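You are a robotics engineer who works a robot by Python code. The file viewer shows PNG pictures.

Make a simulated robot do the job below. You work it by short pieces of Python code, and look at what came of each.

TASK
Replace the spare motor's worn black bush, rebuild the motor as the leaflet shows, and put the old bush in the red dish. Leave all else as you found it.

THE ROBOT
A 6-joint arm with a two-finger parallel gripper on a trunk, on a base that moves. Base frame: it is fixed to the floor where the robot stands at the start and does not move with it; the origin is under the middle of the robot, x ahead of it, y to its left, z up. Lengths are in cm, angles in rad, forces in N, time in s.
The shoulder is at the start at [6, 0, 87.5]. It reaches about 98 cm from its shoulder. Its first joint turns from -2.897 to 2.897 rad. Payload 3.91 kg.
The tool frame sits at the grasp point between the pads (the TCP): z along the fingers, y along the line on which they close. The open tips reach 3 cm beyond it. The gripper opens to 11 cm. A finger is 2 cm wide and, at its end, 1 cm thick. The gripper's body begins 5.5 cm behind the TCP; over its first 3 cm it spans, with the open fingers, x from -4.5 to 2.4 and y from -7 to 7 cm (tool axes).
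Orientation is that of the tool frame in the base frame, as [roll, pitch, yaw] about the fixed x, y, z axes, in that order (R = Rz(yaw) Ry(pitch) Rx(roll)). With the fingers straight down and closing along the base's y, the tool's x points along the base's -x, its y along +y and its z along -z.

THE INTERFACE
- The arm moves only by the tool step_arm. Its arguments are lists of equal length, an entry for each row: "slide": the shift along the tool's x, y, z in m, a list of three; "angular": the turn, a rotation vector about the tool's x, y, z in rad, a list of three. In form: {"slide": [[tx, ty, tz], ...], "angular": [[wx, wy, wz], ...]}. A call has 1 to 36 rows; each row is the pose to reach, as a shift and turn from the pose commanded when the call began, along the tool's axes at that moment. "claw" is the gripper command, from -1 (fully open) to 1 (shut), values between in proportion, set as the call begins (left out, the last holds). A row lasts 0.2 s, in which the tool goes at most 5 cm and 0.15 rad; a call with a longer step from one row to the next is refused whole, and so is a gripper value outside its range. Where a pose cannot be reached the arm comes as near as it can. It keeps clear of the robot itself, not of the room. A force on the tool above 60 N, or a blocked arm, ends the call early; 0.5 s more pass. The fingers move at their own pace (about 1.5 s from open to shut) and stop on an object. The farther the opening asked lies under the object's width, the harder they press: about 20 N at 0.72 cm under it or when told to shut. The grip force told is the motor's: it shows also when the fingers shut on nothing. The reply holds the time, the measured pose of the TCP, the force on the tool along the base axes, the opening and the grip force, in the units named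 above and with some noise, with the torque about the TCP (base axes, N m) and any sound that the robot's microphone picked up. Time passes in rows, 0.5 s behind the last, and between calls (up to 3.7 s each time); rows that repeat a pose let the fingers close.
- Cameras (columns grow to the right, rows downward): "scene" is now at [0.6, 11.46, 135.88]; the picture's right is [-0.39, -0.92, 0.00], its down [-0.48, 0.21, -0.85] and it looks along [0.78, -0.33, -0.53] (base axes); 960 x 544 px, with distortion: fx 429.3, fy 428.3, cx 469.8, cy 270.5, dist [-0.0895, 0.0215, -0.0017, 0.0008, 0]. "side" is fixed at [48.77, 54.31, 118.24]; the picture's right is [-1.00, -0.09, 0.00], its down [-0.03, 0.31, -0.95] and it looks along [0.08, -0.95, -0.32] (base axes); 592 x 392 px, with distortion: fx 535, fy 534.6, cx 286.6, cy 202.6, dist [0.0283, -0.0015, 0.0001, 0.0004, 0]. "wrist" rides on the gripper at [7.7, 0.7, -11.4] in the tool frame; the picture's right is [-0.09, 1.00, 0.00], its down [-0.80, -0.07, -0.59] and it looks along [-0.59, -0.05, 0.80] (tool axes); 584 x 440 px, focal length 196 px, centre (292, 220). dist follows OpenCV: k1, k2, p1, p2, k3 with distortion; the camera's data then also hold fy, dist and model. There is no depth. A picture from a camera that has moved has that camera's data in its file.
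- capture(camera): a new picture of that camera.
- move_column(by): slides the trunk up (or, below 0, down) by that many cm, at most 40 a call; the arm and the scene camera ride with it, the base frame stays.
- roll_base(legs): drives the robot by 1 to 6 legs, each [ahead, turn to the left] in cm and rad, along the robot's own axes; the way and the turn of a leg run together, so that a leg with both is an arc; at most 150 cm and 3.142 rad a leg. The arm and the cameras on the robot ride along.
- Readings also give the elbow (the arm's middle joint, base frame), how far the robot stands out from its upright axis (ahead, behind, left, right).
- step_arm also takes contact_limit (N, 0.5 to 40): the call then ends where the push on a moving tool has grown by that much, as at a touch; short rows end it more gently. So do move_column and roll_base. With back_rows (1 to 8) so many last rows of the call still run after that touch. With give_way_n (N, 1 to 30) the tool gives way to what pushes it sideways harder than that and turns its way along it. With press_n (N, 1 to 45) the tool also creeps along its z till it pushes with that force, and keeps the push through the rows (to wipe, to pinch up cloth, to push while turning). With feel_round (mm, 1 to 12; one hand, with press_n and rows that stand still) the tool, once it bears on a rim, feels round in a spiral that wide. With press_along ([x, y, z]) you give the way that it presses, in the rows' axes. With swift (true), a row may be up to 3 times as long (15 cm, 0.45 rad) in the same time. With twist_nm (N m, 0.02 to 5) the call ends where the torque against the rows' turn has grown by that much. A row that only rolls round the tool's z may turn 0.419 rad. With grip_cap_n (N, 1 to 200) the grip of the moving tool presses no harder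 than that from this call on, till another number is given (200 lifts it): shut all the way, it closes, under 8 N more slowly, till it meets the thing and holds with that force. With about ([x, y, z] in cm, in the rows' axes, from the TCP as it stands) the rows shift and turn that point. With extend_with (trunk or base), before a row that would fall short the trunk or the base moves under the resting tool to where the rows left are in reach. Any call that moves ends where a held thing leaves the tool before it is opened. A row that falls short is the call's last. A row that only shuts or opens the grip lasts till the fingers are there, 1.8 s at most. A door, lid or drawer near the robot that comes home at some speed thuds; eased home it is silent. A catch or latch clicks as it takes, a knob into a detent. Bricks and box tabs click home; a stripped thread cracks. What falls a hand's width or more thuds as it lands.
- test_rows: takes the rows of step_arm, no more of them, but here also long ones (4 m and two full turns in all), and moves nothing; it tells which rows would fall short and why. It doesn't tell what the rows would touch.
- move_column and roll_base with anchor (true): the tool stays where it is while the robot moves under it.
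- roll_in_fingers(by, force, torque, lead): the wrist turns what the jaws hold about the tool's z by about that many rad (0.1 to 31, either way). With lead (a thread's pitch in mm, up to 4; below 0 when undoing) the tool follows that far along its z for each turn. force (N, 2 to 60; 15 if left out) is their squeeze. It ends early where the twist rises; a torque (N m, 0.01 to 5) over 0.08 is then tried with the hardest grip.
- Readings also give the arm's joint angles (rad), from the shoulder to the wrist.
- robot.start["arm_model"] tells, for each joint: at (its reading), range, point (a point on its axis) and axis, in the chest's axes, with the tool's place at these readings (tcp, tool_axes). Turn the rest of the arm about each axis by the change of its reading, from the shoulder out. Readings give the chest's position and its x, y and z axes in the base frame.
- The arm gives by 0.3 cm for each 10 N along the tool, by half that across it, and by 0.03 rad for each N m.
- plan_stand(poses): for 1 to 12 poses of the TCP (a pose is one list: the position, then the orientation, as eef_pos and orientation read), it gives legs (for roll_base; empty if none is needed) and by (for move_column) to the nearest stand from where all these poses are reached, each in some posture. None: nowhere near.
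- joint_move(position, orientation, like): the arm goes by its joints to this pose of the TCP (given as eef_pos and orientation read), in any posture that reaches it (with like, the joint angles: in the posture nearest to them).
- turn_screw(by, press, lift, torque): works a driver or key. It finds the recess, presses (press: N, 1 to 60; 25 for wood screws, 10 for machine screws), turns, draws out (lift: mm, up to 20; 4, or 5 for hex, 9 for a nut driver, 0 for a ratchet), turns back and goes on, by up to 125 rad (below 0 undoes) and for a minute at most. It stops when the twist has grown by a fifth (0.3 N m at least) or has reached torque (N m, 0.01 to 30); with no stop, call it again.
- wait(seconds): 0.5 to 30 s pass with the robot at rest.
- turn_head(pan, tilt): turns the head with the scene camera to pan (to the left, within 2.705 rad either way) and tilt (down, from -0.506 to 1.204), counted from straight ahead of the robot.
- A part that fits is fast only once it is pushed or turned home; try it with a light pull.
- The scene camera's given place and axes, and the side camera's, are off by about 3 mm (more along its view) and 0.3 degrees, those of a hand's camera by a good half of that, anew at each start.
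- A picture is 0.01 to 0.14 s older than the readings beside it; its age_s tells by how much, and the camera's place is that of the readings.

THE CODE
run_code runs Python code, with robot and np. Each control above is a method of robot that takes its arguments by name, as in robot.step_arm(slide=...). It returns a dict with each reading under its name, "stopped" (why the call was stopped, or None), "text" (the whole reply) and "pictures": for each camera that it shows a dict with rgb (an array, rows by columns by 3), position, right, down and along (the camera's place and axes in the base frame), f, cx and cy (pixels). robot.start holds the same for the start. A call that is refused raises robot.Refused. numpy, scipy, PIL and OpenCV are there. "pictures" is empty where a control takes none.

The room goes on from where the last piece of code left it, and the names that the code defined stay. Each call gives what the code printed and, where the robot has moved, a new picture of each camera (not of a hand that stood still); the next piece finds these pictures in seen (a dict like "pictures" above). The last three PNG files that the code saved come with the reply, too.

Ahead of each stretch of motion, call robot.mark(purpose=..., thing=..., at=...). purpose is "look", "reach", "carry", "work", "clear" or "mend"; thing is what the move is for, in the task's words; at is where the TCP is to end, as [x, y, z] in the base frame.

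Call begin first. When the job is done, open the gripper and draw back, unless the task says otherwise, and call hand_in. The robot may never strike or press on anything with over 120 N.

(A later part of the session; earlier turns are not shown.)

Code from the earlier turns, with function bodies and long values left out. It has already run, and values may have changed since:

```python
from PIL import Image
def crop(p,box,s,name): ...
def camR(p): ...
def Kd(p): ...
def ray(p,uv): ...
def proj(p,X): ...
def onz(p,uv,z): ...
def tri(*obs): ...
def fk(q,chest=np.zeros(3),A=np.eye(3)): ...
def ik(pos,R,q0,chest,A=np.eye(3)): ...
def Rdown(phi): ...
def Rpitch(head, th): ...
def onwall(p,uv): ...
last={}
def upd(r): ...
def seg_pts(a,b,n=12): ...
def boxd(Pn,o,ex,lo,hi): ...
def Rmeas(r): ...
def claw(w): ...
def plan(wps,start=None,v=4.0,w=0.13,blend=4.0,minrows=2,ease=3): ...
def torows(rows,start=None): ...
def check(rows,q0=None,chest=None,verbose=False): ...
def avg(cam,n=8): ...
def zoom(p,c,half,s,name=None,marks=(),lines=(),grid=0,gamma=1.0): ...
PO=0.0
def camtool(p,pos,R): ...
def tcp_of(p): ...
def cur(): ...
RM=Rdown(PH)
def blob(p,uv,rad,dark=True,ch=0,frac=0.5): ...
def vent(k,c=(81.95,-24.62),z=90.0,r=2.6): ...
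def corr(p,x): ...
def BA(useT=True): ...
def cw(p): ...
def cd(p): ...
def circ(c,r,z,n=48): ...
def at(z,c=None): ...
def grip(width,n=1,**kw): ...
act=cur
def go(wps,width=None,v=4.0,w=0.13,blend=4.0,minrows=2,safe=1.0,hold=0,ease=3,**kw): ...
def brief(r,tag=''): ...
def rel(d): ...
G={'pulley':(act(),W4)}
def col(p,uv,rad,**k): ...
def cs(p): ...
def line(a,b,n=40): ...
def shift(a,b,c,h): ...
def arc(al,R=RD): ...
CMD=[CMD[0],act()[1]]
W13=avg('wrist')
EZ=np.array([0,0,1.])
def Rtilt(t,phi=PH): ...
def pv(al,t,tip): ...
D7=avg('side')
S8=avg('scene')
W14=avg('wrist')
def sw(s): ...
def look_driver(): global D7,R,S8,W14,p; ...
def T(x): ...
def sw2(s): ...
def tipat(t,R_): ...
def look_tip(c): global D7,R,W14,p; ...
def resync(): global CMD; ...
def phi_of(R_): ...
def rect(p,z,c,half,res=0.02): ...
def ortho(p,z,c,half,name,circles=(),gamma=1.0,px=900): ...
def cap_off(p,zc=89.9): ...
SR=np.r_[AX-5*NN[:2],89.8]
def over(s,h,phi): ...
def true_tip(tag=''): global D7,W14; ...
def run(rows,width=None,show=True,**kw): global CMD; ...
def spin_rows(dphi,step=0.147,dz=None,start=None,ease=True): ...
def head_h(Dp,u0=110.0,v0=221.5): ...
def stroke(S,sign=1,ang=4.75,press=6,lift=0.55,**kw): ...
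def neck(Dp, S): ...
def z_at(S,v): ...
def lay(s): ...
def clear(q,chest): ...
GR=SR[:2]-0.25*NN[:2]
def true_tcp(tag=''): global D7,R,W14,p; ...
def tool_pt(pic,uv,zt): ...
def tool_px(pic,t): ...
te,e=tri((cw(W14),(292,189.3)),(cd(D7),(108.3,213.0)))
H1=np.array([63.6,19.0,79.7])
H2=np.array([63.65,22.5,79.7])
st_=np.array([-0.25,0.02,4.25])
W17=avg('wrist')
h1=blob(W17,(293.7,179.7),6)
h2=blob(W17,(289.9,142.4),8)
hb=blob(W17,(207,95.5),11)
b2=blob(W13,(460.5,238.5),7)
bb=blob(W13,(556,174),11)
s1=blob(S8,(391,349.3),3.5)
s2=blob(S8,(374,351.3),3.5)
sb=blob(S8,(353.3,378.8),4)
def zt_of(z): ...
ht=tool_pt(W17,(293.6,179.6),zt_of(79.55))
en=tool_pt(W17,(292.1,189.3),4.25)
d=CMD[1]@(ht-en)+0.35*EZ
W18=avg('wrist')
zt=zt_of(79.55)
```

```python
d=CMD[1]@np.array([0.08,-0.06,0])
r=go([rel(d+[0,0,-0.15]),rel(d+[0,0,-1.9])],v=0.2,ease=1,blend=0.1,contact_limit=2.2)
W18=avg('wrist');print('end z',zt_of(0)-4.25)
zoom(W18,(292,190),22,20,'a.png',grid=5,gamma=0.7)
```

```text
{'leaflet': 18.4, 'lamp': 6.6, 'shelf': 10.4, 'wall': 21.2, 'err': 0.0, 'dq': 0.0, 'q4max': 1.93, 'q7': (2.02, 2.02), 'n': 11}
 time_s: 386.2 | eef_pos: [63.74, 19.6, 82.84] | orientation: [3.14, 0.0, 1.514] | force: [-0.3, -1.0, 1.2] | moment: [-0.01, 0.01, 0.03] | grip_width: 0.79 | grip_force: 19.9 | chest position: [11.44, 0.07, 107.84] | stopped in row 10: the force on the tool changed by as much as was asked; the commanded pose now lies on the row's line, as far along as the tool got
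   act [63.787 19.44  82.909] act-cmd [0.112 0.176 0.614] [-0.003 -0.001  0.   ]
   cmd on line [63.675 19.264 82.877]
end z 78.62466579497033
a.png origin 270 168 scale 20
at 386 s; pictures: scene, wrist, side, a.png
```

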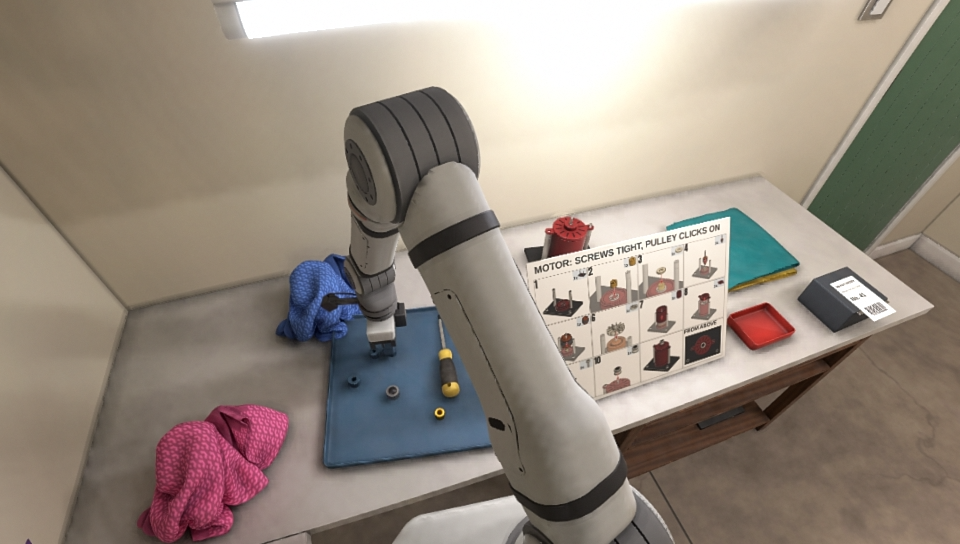

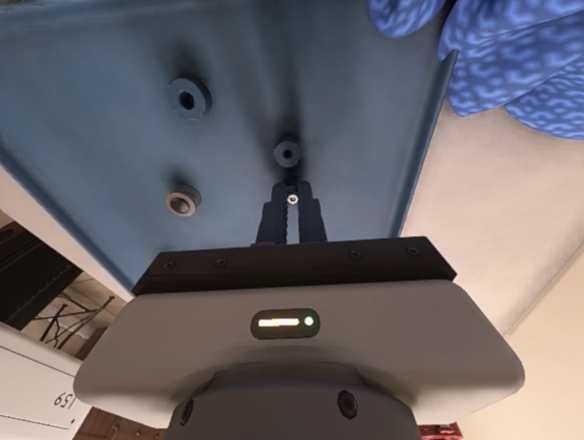

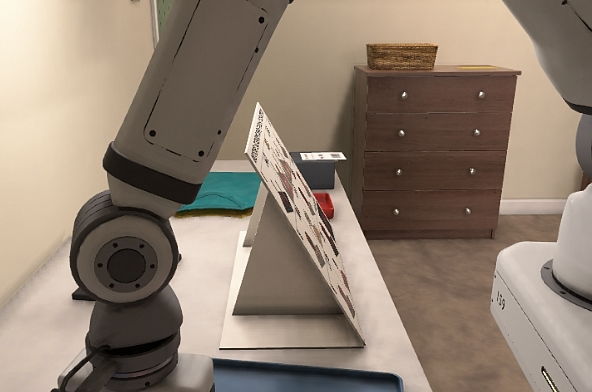

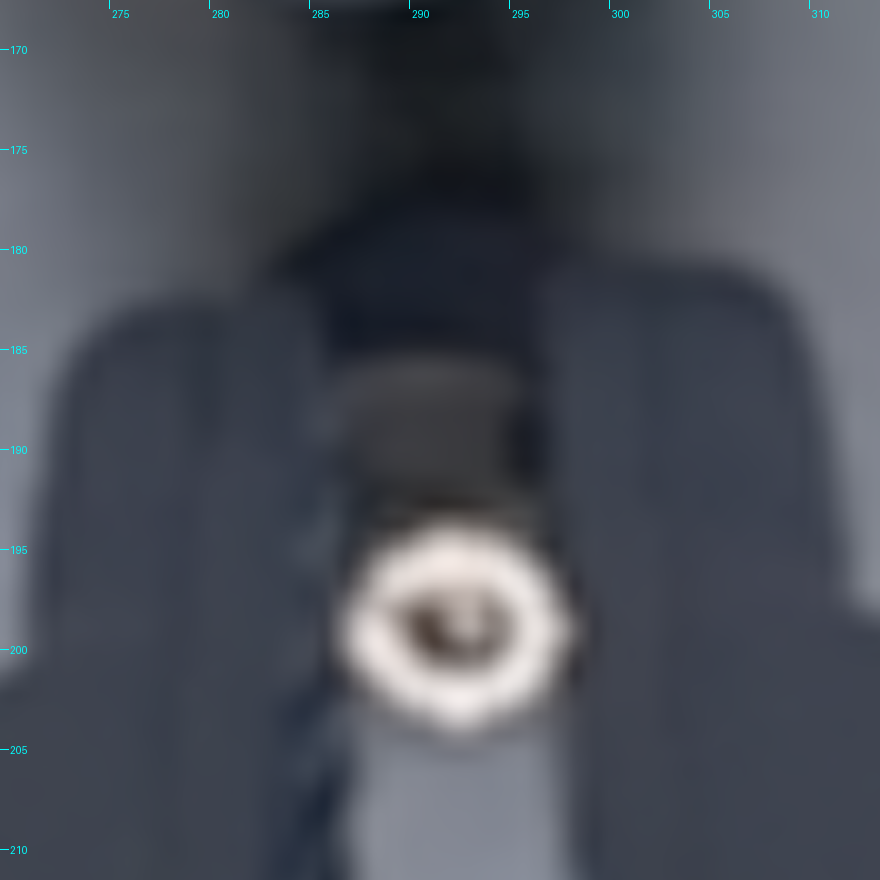

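```python
G['scL_park']=(act(),W18,list(CMD))
robot.mark(purpose='clear',thing='near screw',at=[63.7,19.3,88])
r=grip(2.2)
W18b=avg('wrist');zoom(W18b,(292,190),22,20,'c.png',grid=5,gamma=0.7)
robot.mark(purpose='reach',thing='far screw',at=[GR[0],GR[1],92.75])
BIAS=np.array([0.05,-0.18,0.08])
r=go([rel([0,0,5]),([72,8,95],RM),([81,-18,98],RM),(at(98,GR)+BIAS,RM),(at(94.6,GR)+BIAS,RM)],blend=3)
t=true_tcp()
ortho(cw(W14),90.1,SR,2.5,'a.png',circles=[(SR,0.44)])
zoom(D7,(135,195),25,18,'b.png',grid=5)
```

```text
time_s: 387.1 | eef_pos: [63.78, 19.6, 82.85] | orientation: [3.14, 0.0, 1.514] | force: [-0.1, -0.3, -0.5] | mean force: [0.31, 0.05, 1.25] | moment: [0.0, 0.02, 0.01] | grip_width: 2.2 | grip_force: 0.1 | chest position: [11.45, 0.07, 107.84]
   at [63.833 19.447 82.922]
c.png origin 270 168 scale 20
{'leaflet': 8.2, 'lamp': 6.0, 'shelf': 10.1, 'wall': 8.2, 'err': 0.0, 'dq': 0.09, 'q4max': 1.93, 'q7': (1.19, 2.02), 'n': 19}
 time_s: 391.4 | eef_pos: [81.54, -29.66, 94.7] | orientation: [3.14, 0.0, 1.514] | force: [-0.4, -0.2, 0.1] | moment: [0.01, 0.02, 0.01] | grip_width: 2.2 | grip_force: 0.1 | chest position: [11.45, 0.06, 107.84]
   act [ 81.687 -29.776  94.819] act-cmd [-0.085  0.252  0.139] [-0.001 -0.001 -0.   ]
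 tcp [ 81.749 -29.669  94.819] cap_off [-0.062 -0.106  0.001] -0.4
b.png origin 110 170 scale 18
at 391 s; pictures: scene, wrist, side, c.png, a.png, b.png
```

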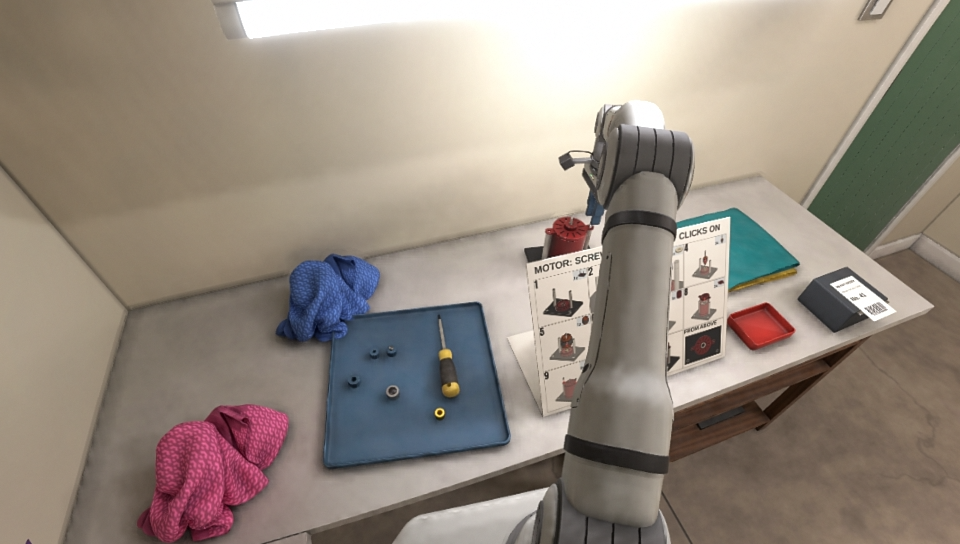

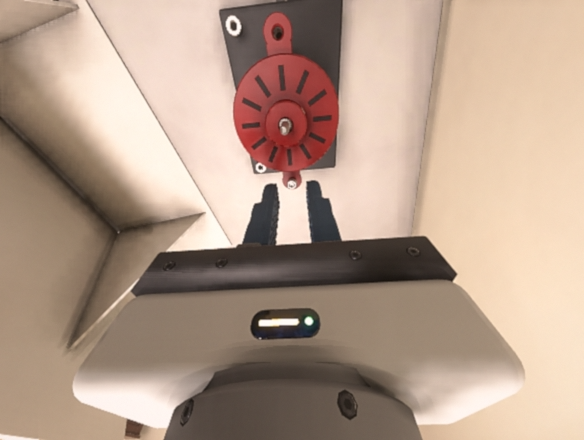

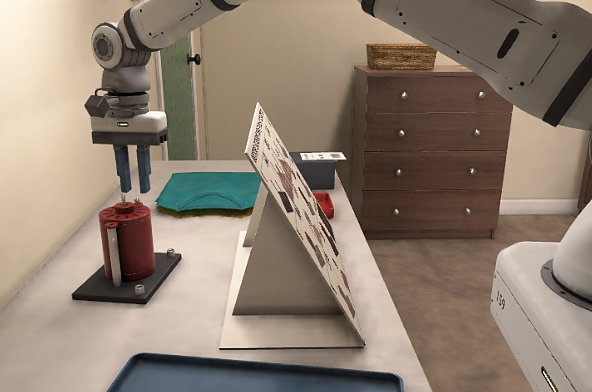

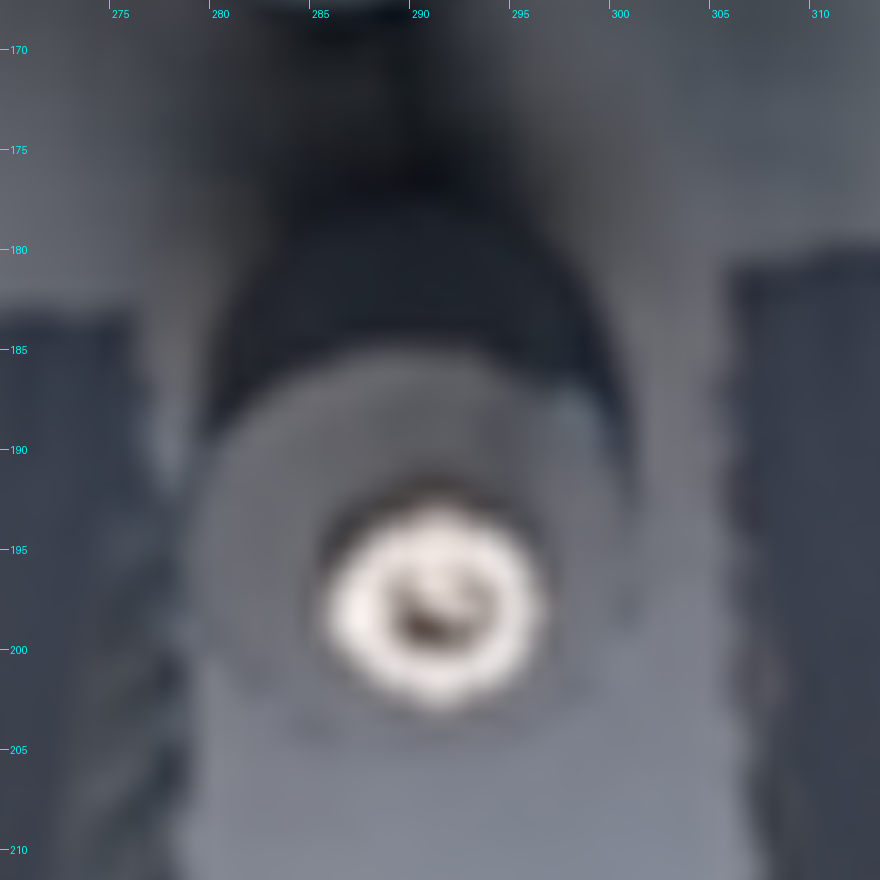

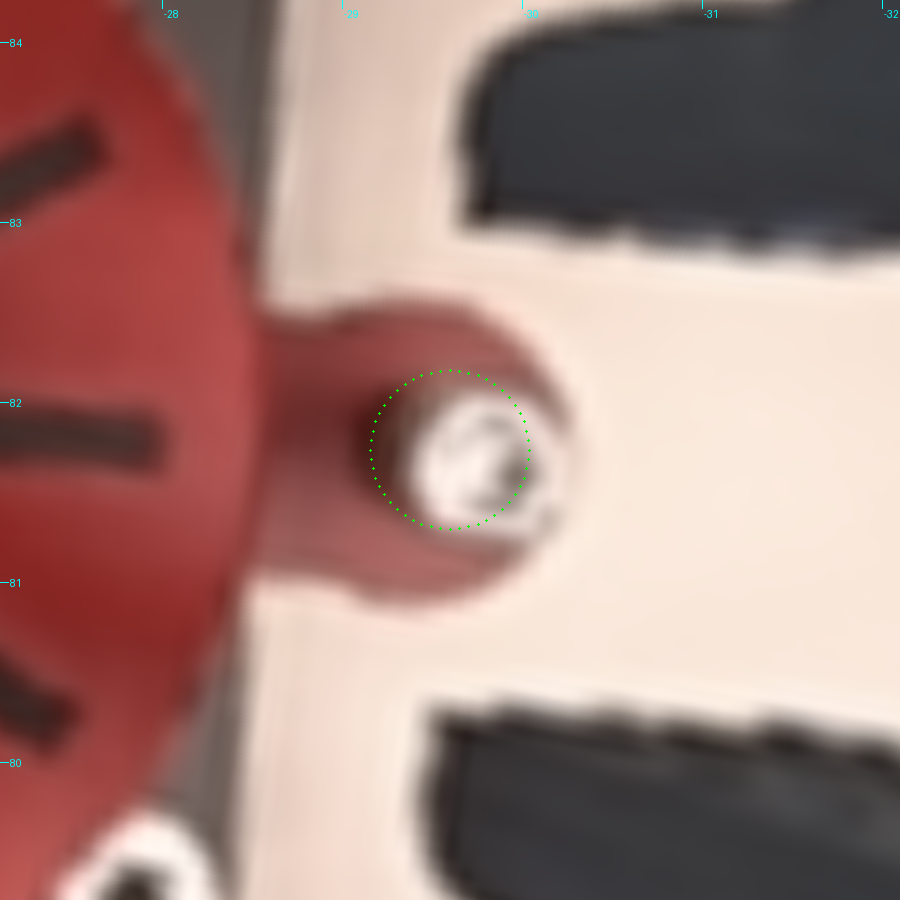

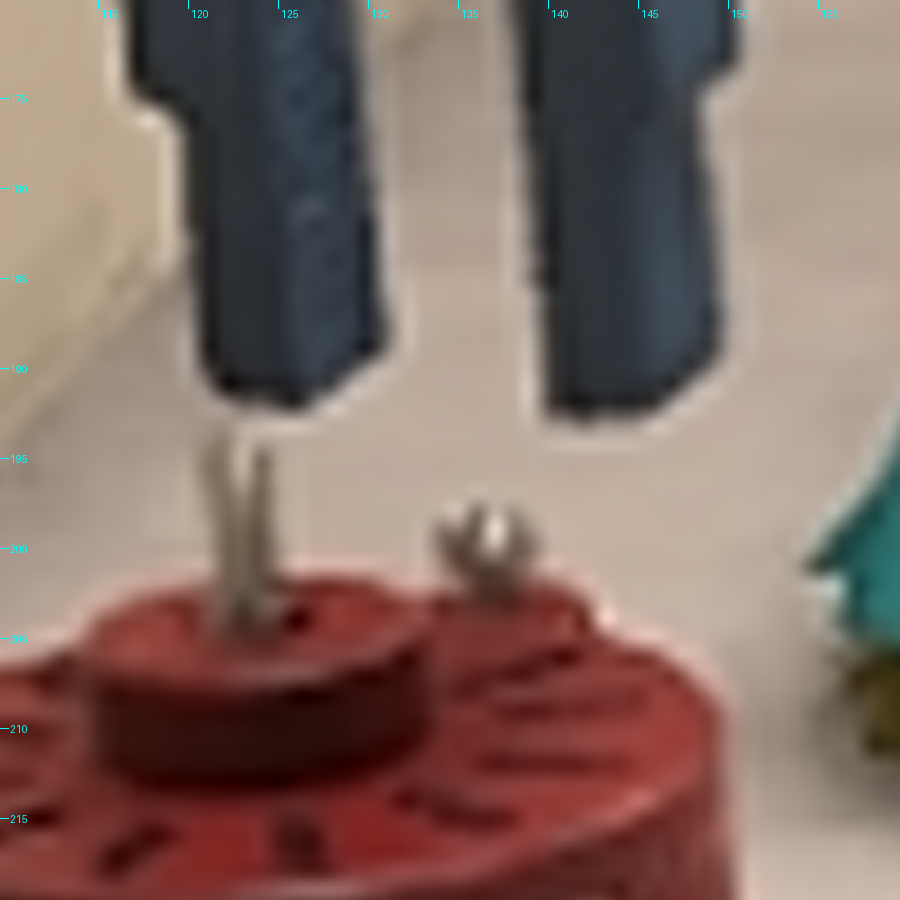

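```python
import inspect
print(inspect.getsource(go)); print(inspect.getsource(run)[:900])
t=true_tcp()
Image.fromarray(W14['rgb']).resize((1168,880),Image.LANCZOS).save('w.png')
Image.fromarray(D7['rgb']).resize((1184,784),Image.LANCZOS).save('d.png')
S=avg('scene');Image.fromarray(S['rgb']).save('s.png')
print({k:(list(v.keys()) if isinstance(v,dict) else type(v)) for k,v in G.items()})
```

```text
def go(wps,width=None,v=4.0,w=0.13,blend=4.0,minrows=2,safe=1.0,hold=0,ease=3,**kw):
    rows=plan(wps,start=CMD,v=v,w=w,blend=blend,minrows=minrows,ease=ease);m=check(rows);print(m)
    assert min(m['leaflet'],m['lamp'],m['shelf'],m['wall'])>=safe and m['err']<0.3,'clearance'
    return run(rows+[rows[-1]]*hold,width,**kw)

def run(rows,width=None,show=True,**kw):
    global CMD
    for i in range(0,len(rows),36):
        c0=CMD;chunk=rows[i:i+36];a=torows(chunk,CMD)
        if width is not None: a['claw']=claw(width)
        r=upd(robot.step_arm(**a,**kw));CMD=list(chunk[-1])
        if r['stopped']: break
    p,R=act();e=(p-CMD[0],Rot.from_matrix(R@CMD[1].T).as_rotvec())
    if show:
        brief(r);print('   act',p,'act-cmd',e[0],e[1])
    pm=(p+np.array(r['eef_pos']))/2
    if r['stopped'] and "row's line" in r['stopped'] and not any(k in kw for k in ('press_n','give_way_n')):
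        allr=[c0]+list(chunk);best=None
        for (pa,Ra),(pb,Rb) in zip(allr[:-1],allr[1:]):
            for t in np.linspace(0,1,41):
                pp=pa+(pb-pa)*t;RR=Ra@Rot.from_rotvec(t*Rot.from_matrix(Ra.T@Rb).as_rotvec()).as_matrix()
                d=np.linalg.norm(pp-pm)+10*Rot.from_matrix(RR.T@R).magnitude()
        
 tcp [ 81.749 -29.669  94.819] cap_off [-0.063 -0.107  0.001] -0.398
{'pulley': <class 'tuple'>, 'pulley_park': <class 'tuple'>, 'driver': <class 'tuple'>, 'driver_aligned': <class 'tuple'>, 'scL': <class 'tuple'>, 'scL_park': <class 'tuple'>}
at 391 s; pictures: w.png, d.png, s.png
```

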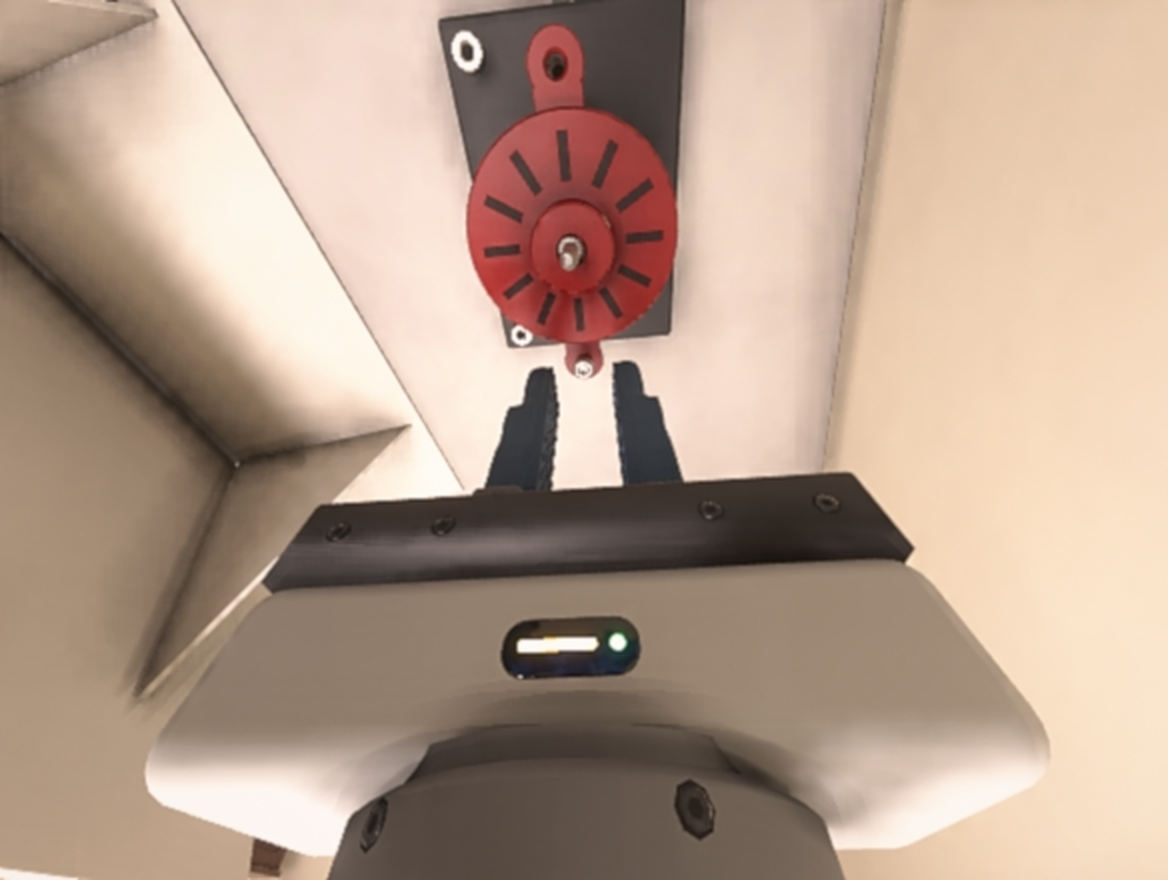

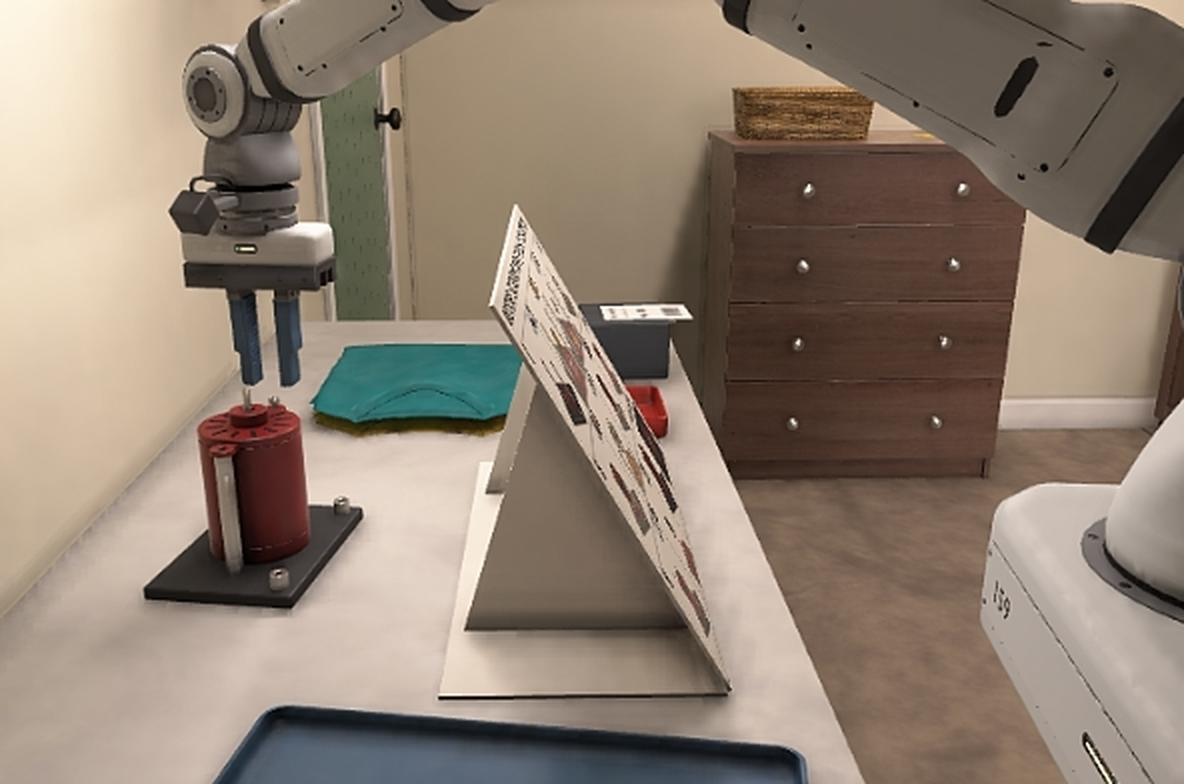

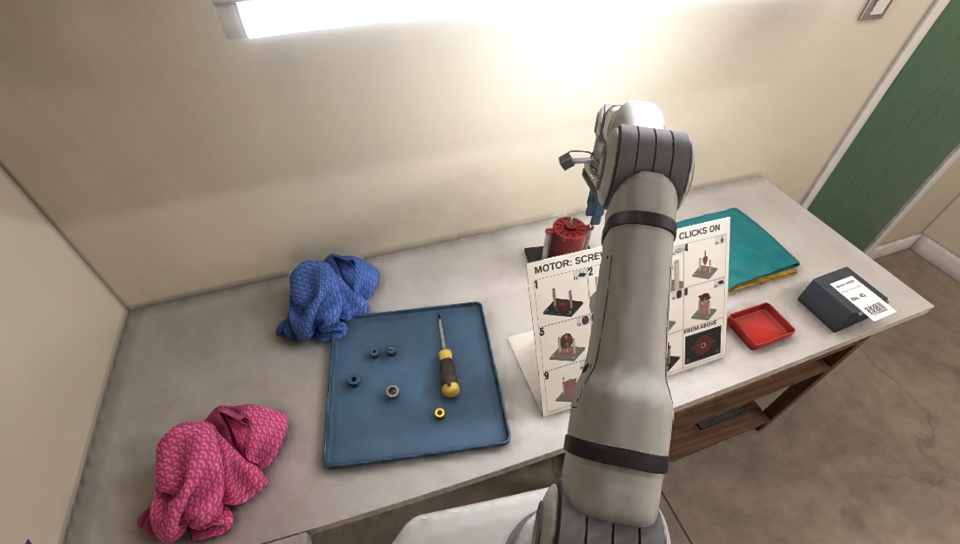

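```python
robot.mark(purpose='reach',thing='far screw',at=[81.7,-29.85,92.75])
r=go([rel(np.array([81.70,-29.85,92.75])-t)],v=0.8,ease=2,width=1.8,contact_limit=4)
if not r['stopped']:
    r=grip(0)
W=avg('wrist');D=avg('side')
zoom(W,(292,190),45,10,'w.png');zoom(D,(135,200),30,12,'d.png')
print(G['scL'][:2] if len(G['scL'])>1 else G['scL'])
```

```text
{'leaflet': 10.6, 'lamp': 11.0, 'shelf': 16.3, 'wall': 8.6, 'err': 0.0, 'dq': 0.01, 'q4max': 1.0, 'q7': (1.18, 1.19), 'n': 5}
 time_s: 392.8 | eef_pos: [81.59, -29.91, 92.59] | orientation: [3.14, 0.0, 1.514] | force: [-0.7, 0.3, -0.5] | moment: [-0.01, 0.02, -0.01] | grip_width: 1.78 | grip_force: 0.1 | chest position: [11.47, 0.07, 107.84]
   act [ 81.578 -29.931  92.603] act-cmd [-0.145  0.278 -0.008] [-0.003  0.001 -0.001]
 time_s: 393.6 | eef_pos: [81.75, -30.1, 92.68] | orientation: [3.14, 0.0, 1.514] | force: [0.1, -0.7, 0.4] | mean force: [0.23, 0.19, 0.1] | moment: [0.0, 0.0, 0.01] | grip_width: 0.81 | grip_force: 20.4 | chest position: [11.46, 0.07, 107.84]
   at [ 81.624 -29.915  92.648]
w.png origin 247 145 scale 10
d.png origin 105 170 scale 12
((array([ 82.188, -19.349,  92.849]), array([[ 0.056,  0.998,  0.004],
       [ 0.998, -0.056, -0.002],
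       [-0.002,  0.004, -1.   ]])), {'position': array([ 83.29, -11.66, 104.19]), 'right': array([ 0.989, -0.145,  0.004]), 'down': array([-0.119, -0.795,  0.595]), 'along': array([-0.083, -0.589, -0.804]), 'f': 196.4, 'cx': 292.0, 'cy': 220.0, 'age_s': 0.092, 'rgb': array([[[197, 174, 160],
        [197, 173, 160],
        [198, 175, 162],
        ...,
        [225, 197, 170],
        [225, 196, 169],
        [225, 197, 170]],

       [[196, 172, 159],
        [196, 172, 160],
        [197, 173, 160],
        ...,
        [226, 198, 171],
        [226, 198, 171],
        [226, 198, 171]],

       [[196, 173, 160],
        [196, 173, 160],
        [197, 173, 160],
        ...,
        [226, 199, 172],
        [226, 198, 172],
        [227, 198, 171]],

       ...,

       [[179, 151, 129],
        [179, 151, 129],
        [179, 151, 129],
        ...,
        [244, 231, 214],
        [243, 231, 215],
        [244, 231, 215]],

       [[179, 151, 129],
        [179, 151, 129],
        [180, 151, 129],
        ...,
        [243, 231, 214],
        [244, 232, 215],
        [244, 231, 215]],

       [[179, 152, 129],
        [180, 152, 129],
        [180, 152, 129],
        ...,
        [244, 232, 214],
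        [244, 232, 214],
        [244, 231, 214]]], shape=(440, 584, 3), dtype=uint8), 'rgbf': array([[[196.625, 173.5  , 159.75 ],
        [196.5  , 173.25 , 160.   ],
        [198.25 , 174.5  , 161.75 ],
        ...,
        [224.875, 196.625, 169.875],
        [224.875, 196.375, 169.375],
        [225.25 , 197.   , 169.875]],

       [[195.5  , 172.25 , 159.   ],
        [196.   , 172.375, 159.5  ],
        [196.625, 173.125, 160.125],
        ...,
        [225.875, 197.75 , 171.   ],
        [225.875, 197.75 , 171.125],
        [225.875, 197.625, 170.75 ]],

       [[196.   , 172.875, 159.5  ],
        [196.375, 173.25 , 160.25 ],
        [196.875, 173.25 , 160.25 ],
        ...,
        [226.25 , 198.75 , 171.5  ],
        [226.375, 198.25 , 171.5  ],
        [226.75 , 197.875, 171.25 ]],

       ...,

       [[178.875, 151.25 , 128.875],
        [179.125, 151.25 , 128.75 ],
        [179.25 , 151.25 , 128.5  ],
        ...,
        [243.5  , 230.875, 214.   ],
        [243.375, 231.25 , 214.625],
        [243.5  , 231.125, 214.75 ]],

       [[178.875, 151.125, 128.75 ],
        [179.375, 151.375, 128.875],
        [179.5  , 151.   , 128.625],
        ...,
        [243.125, 230.875, 213.75 ],
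        [243.75 , 231.5  , 214.625],
        [243.625, 231.   , 214.5  ]],

       [[179.375, 151.875, 128.75 ],
        [179.75 , 151.625, 128.875],
        [179.625, 151.5  , 128.75 ],
        ...,
        [243.625, 231.5  , 214.125],
        [243.625, 231.625, 214.375],
        [243.625, 231.25 , 214.375]]], shape=(440, 584, 3), dtype=float32), 'sd': array([0., 0., 0.]), 'tcp': (array([ 82.188, -19.349,  92.849]), array([[ 0.056,  0.998,  0.004],
       [ 0.998, -0.056, -0.002],
       [-0.002,  0.004, -1.   ]]))})
at 394 s; pictures: scene, wrist, side, w.png, d.png
```

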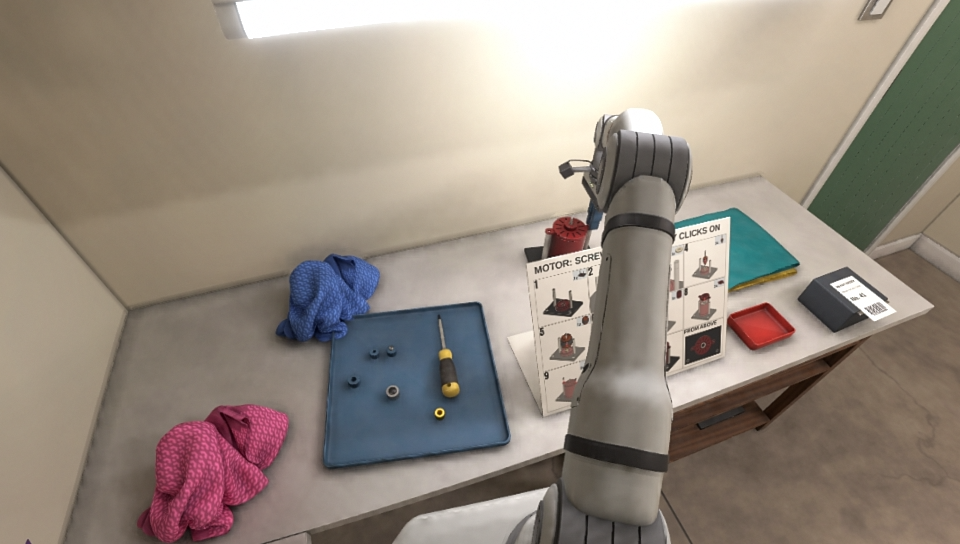

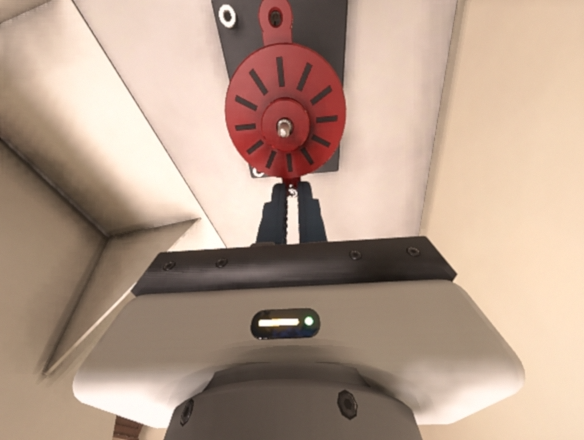

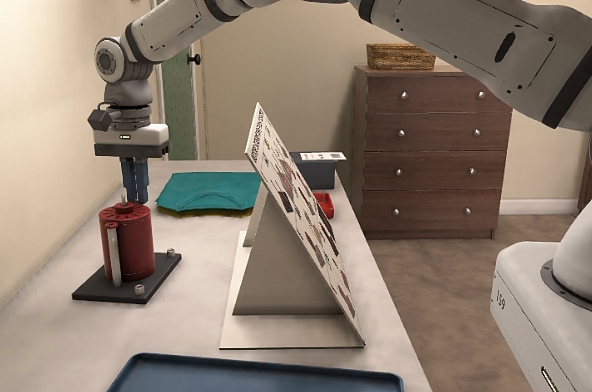

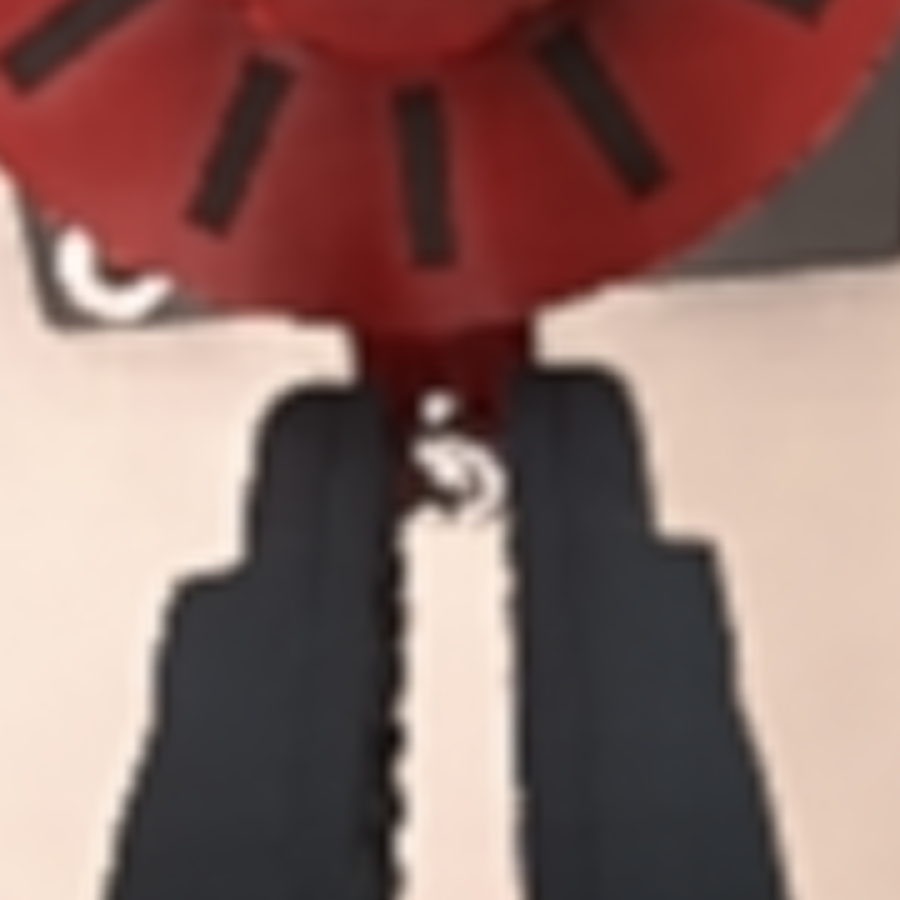

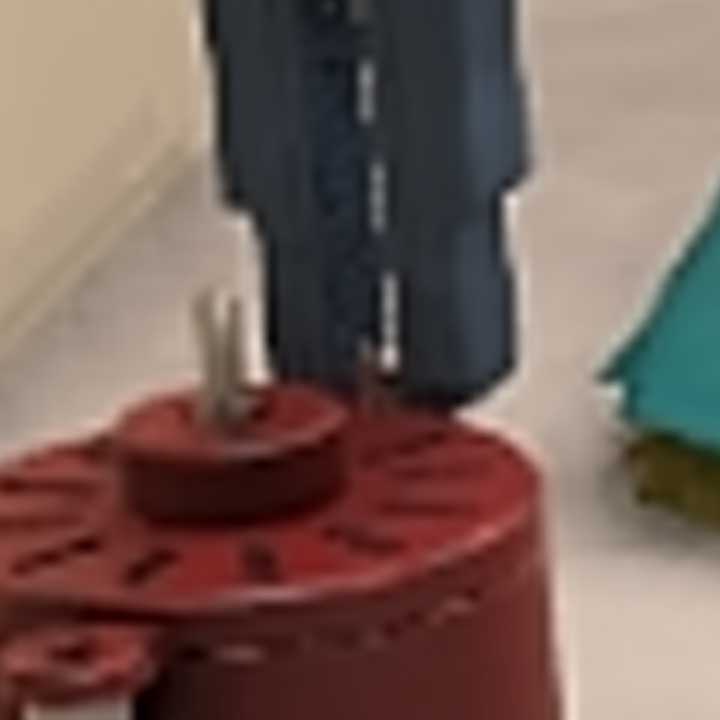

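```python
G['scR']=(act(),W,list(CMD))
robot.mark(purpose='carry',thing='far screw',at=[63.85,22.7,82.9])
r=go([rel([0,0,2.6])],v=0.5,ease=2,contact_limit=6)
W=avg('wrist');D=avg('side')
zoom(W,(292,190),45,10,'w.png');zoom(D,(135,190),30,12,'d.png')
print(G['scL_park'][0])
```

```text
{'leaflet': 10.7, 'lamp': 10.9, 'shelf': 16.2, 'wall': 8.7, 'err': 0.0, 'dq': 0.01, 'q4max': 1.0, 'q7': (1.18, 1.18), 'n': 7}
 time_s: 395.4 | eef_pos: [81.73, -29.83, 95.16] | orientation: [-3.14, 0.003, 1.516] | force: [0.5, 0.2, -0.6] | moment: [0.02, -0.02, 0.0] | grip_width: 0.81 | grip_force: 20.2 | chest position: [11.45, 0.07, 107.84]
   act [ 81.755 -29.837  95.212] act-cmd [0.032 0.373 0.002] [-0.002  0.001 -0.   ]
w.png origin 247 145 scale 10
d.png origin 105 160 scale 12
(array([63.787, 19.44 , 82.909]), array([[ 0.054,  0.999,  0.001],
       [ 0.999, -0.054, -0.003],
       [-0.003,  0.001, -1.   ]]))
at 395 s; pictures: scene, wrist, side, w.png, d.png
```

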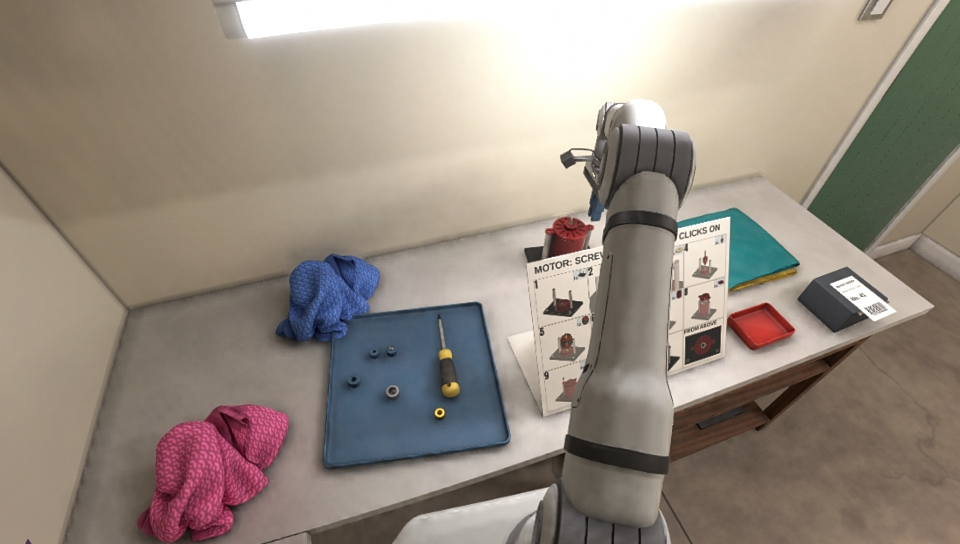

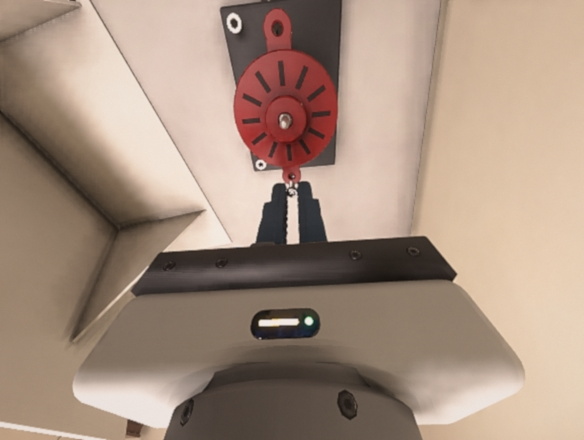

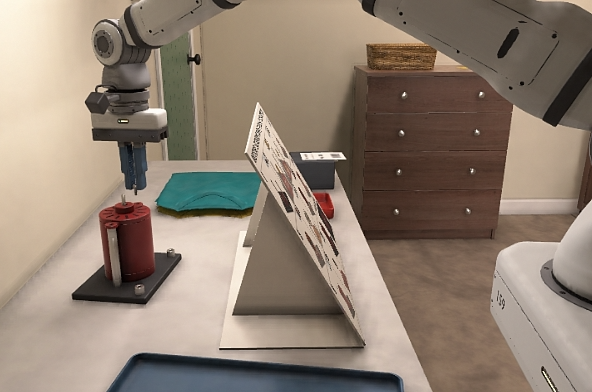

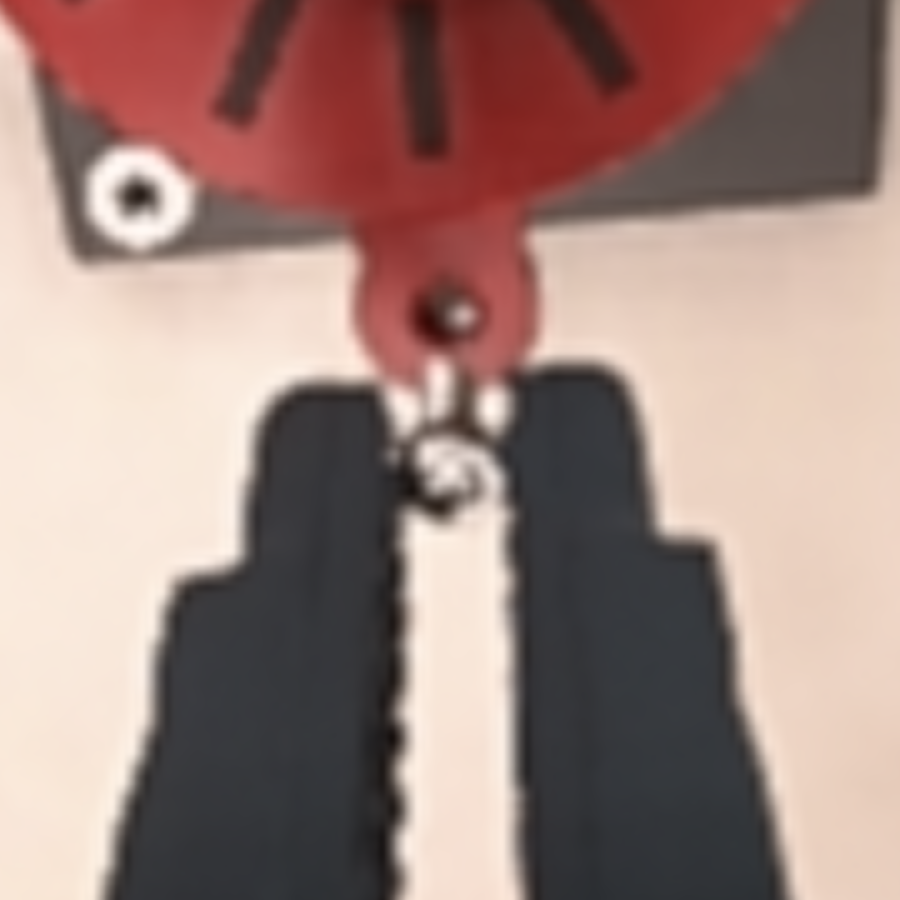

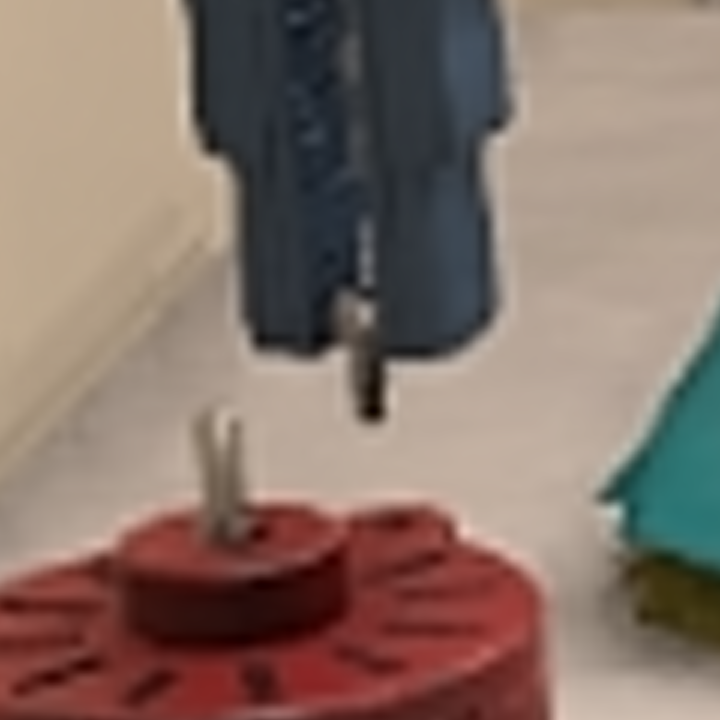

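```python
G['scR_out']=(act(),W,list(CMD))
r=go([(np.array([81.3,-29.6,98.3]),RM),(np.array([80,-9,98.3]),RM),(np.array([69,12,92.]),RM),(np.array([63.85,22.35,87.]),RM),(np.array([63.85,22.35,85.6]),RM)],v=4,blend=3)
W=avg('wrist');D=avg('side')
zoom(W,(292,180),35,13,'w.png',grid=10,gamma=0.7)
print(act())
```

```text
{'leaflet': 8.7, 'lamp': 5.9, 'shelf': 10.0, 'wall': 8.3, 'err': 0.0, 'dq': 0.1, 'q4max': 1.88, 'q7': (1.19, 2.07), 'n': 18}
 time_s: 399.5 | eef_pos: [63.74, 22.55, 85.6] | orientation: [3.141, 0.003, 1.516] | force: [-0.2, -0.7, 0.2] | moment: [0.01, -0.01, -0.02] | grip_width: 0.81 | grip_force: 20.0 | chest position: [11.43, 0.07, 107.84]
   act [63.953 22.717 85.623] act-cmd [0.103 0.367 0.023] [-0.003  0.    -0.001]
w.png origin 257 145 scale 13
(array([63.953, 22.717, 85.623]), array([[ 0.055,  0.998, -0.   ],
       [ 0.998, -0.055, -0.003],
       [-0.003, -0.   , -1.   ]]))
at 400 s; pictures: scene, wrist, side, w.png
```

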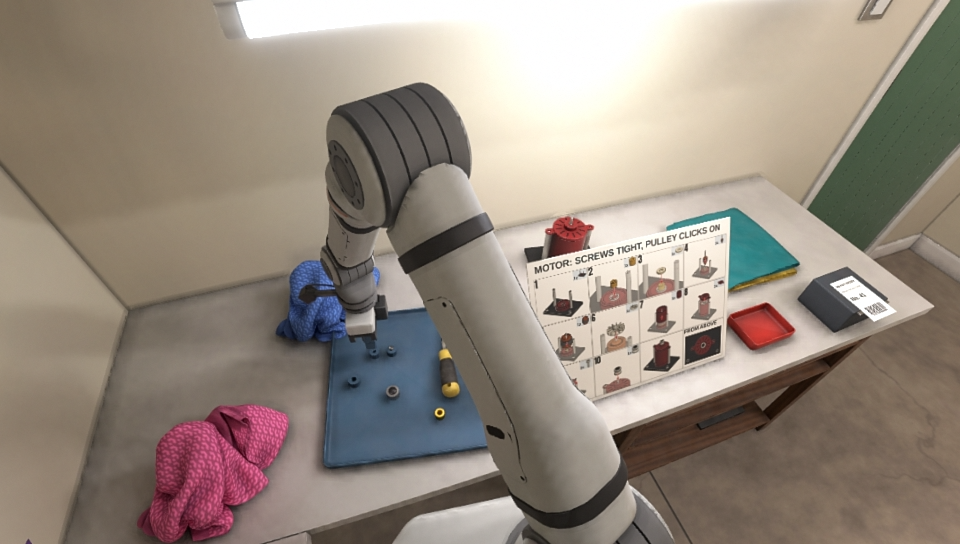

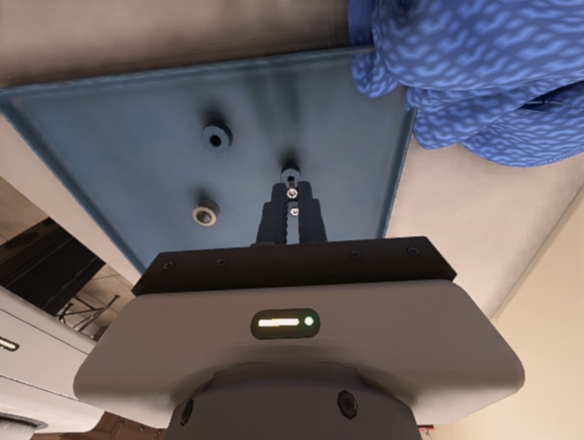

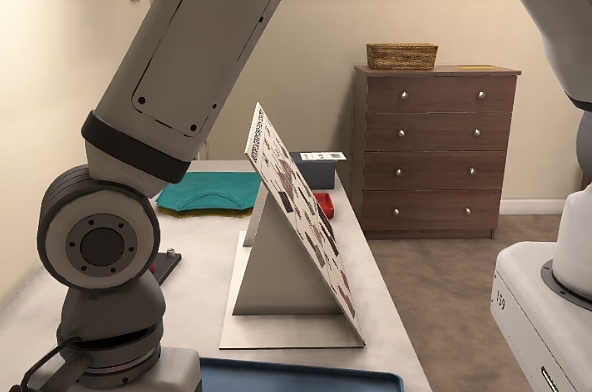

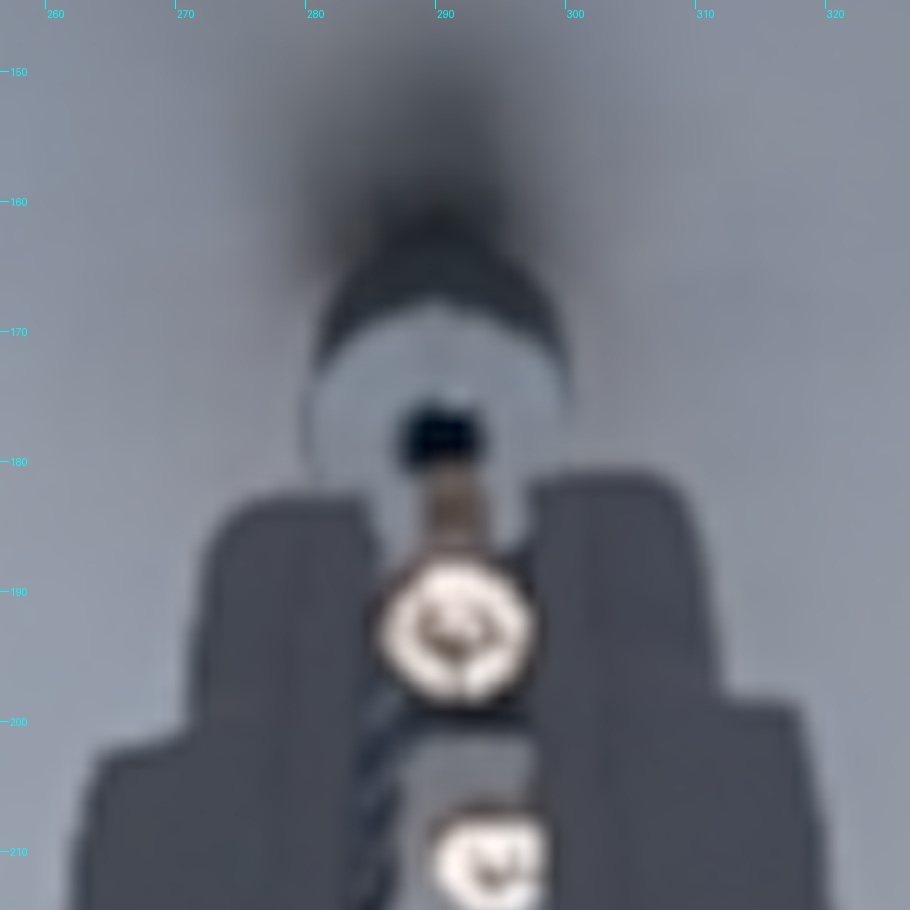

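```python
print('PO',PO)
zt=zt_of(79.55)
h=tool_pt(W,(290.5-PO+0.0,177.7-PO),zt) if False else tool_pt(W,(290.4,177.7),zt)
hd=tool_pt(W,(291.6,193.0),2.5)
print(zt,h,hd, tool_pt(W,(291.6,182.3),4.1))
ts=np.array([hd[0],hd[1]])
def ring_t(pic,c,r,z,n=24): return [tool_px(pic,(c[0]+r*np.cos(a),c[1]+r*np.sin(a),z)) for a in np.linspace(0,2*np.pi,n,endpoint=False)]
zoom(W,(292,182),22,20,'w.png',grid=5,gamma=0.7,lines=[ring_t(W,h,0.31,zt),ring_t(W,h,1.0,zt,48),ring_t(W,hd,0.42,2.5),ring_t(W,hd,0.2,4.1)])
```

```text
PO 0.0
6.061616036485702 [ 0.007 -0.141  6.062] [0.302 0.009 2.5  ] [0.462 0.019 4.1  ]
w.png origin 270 160 scale 20
at 400 s; pictures: w.png
```

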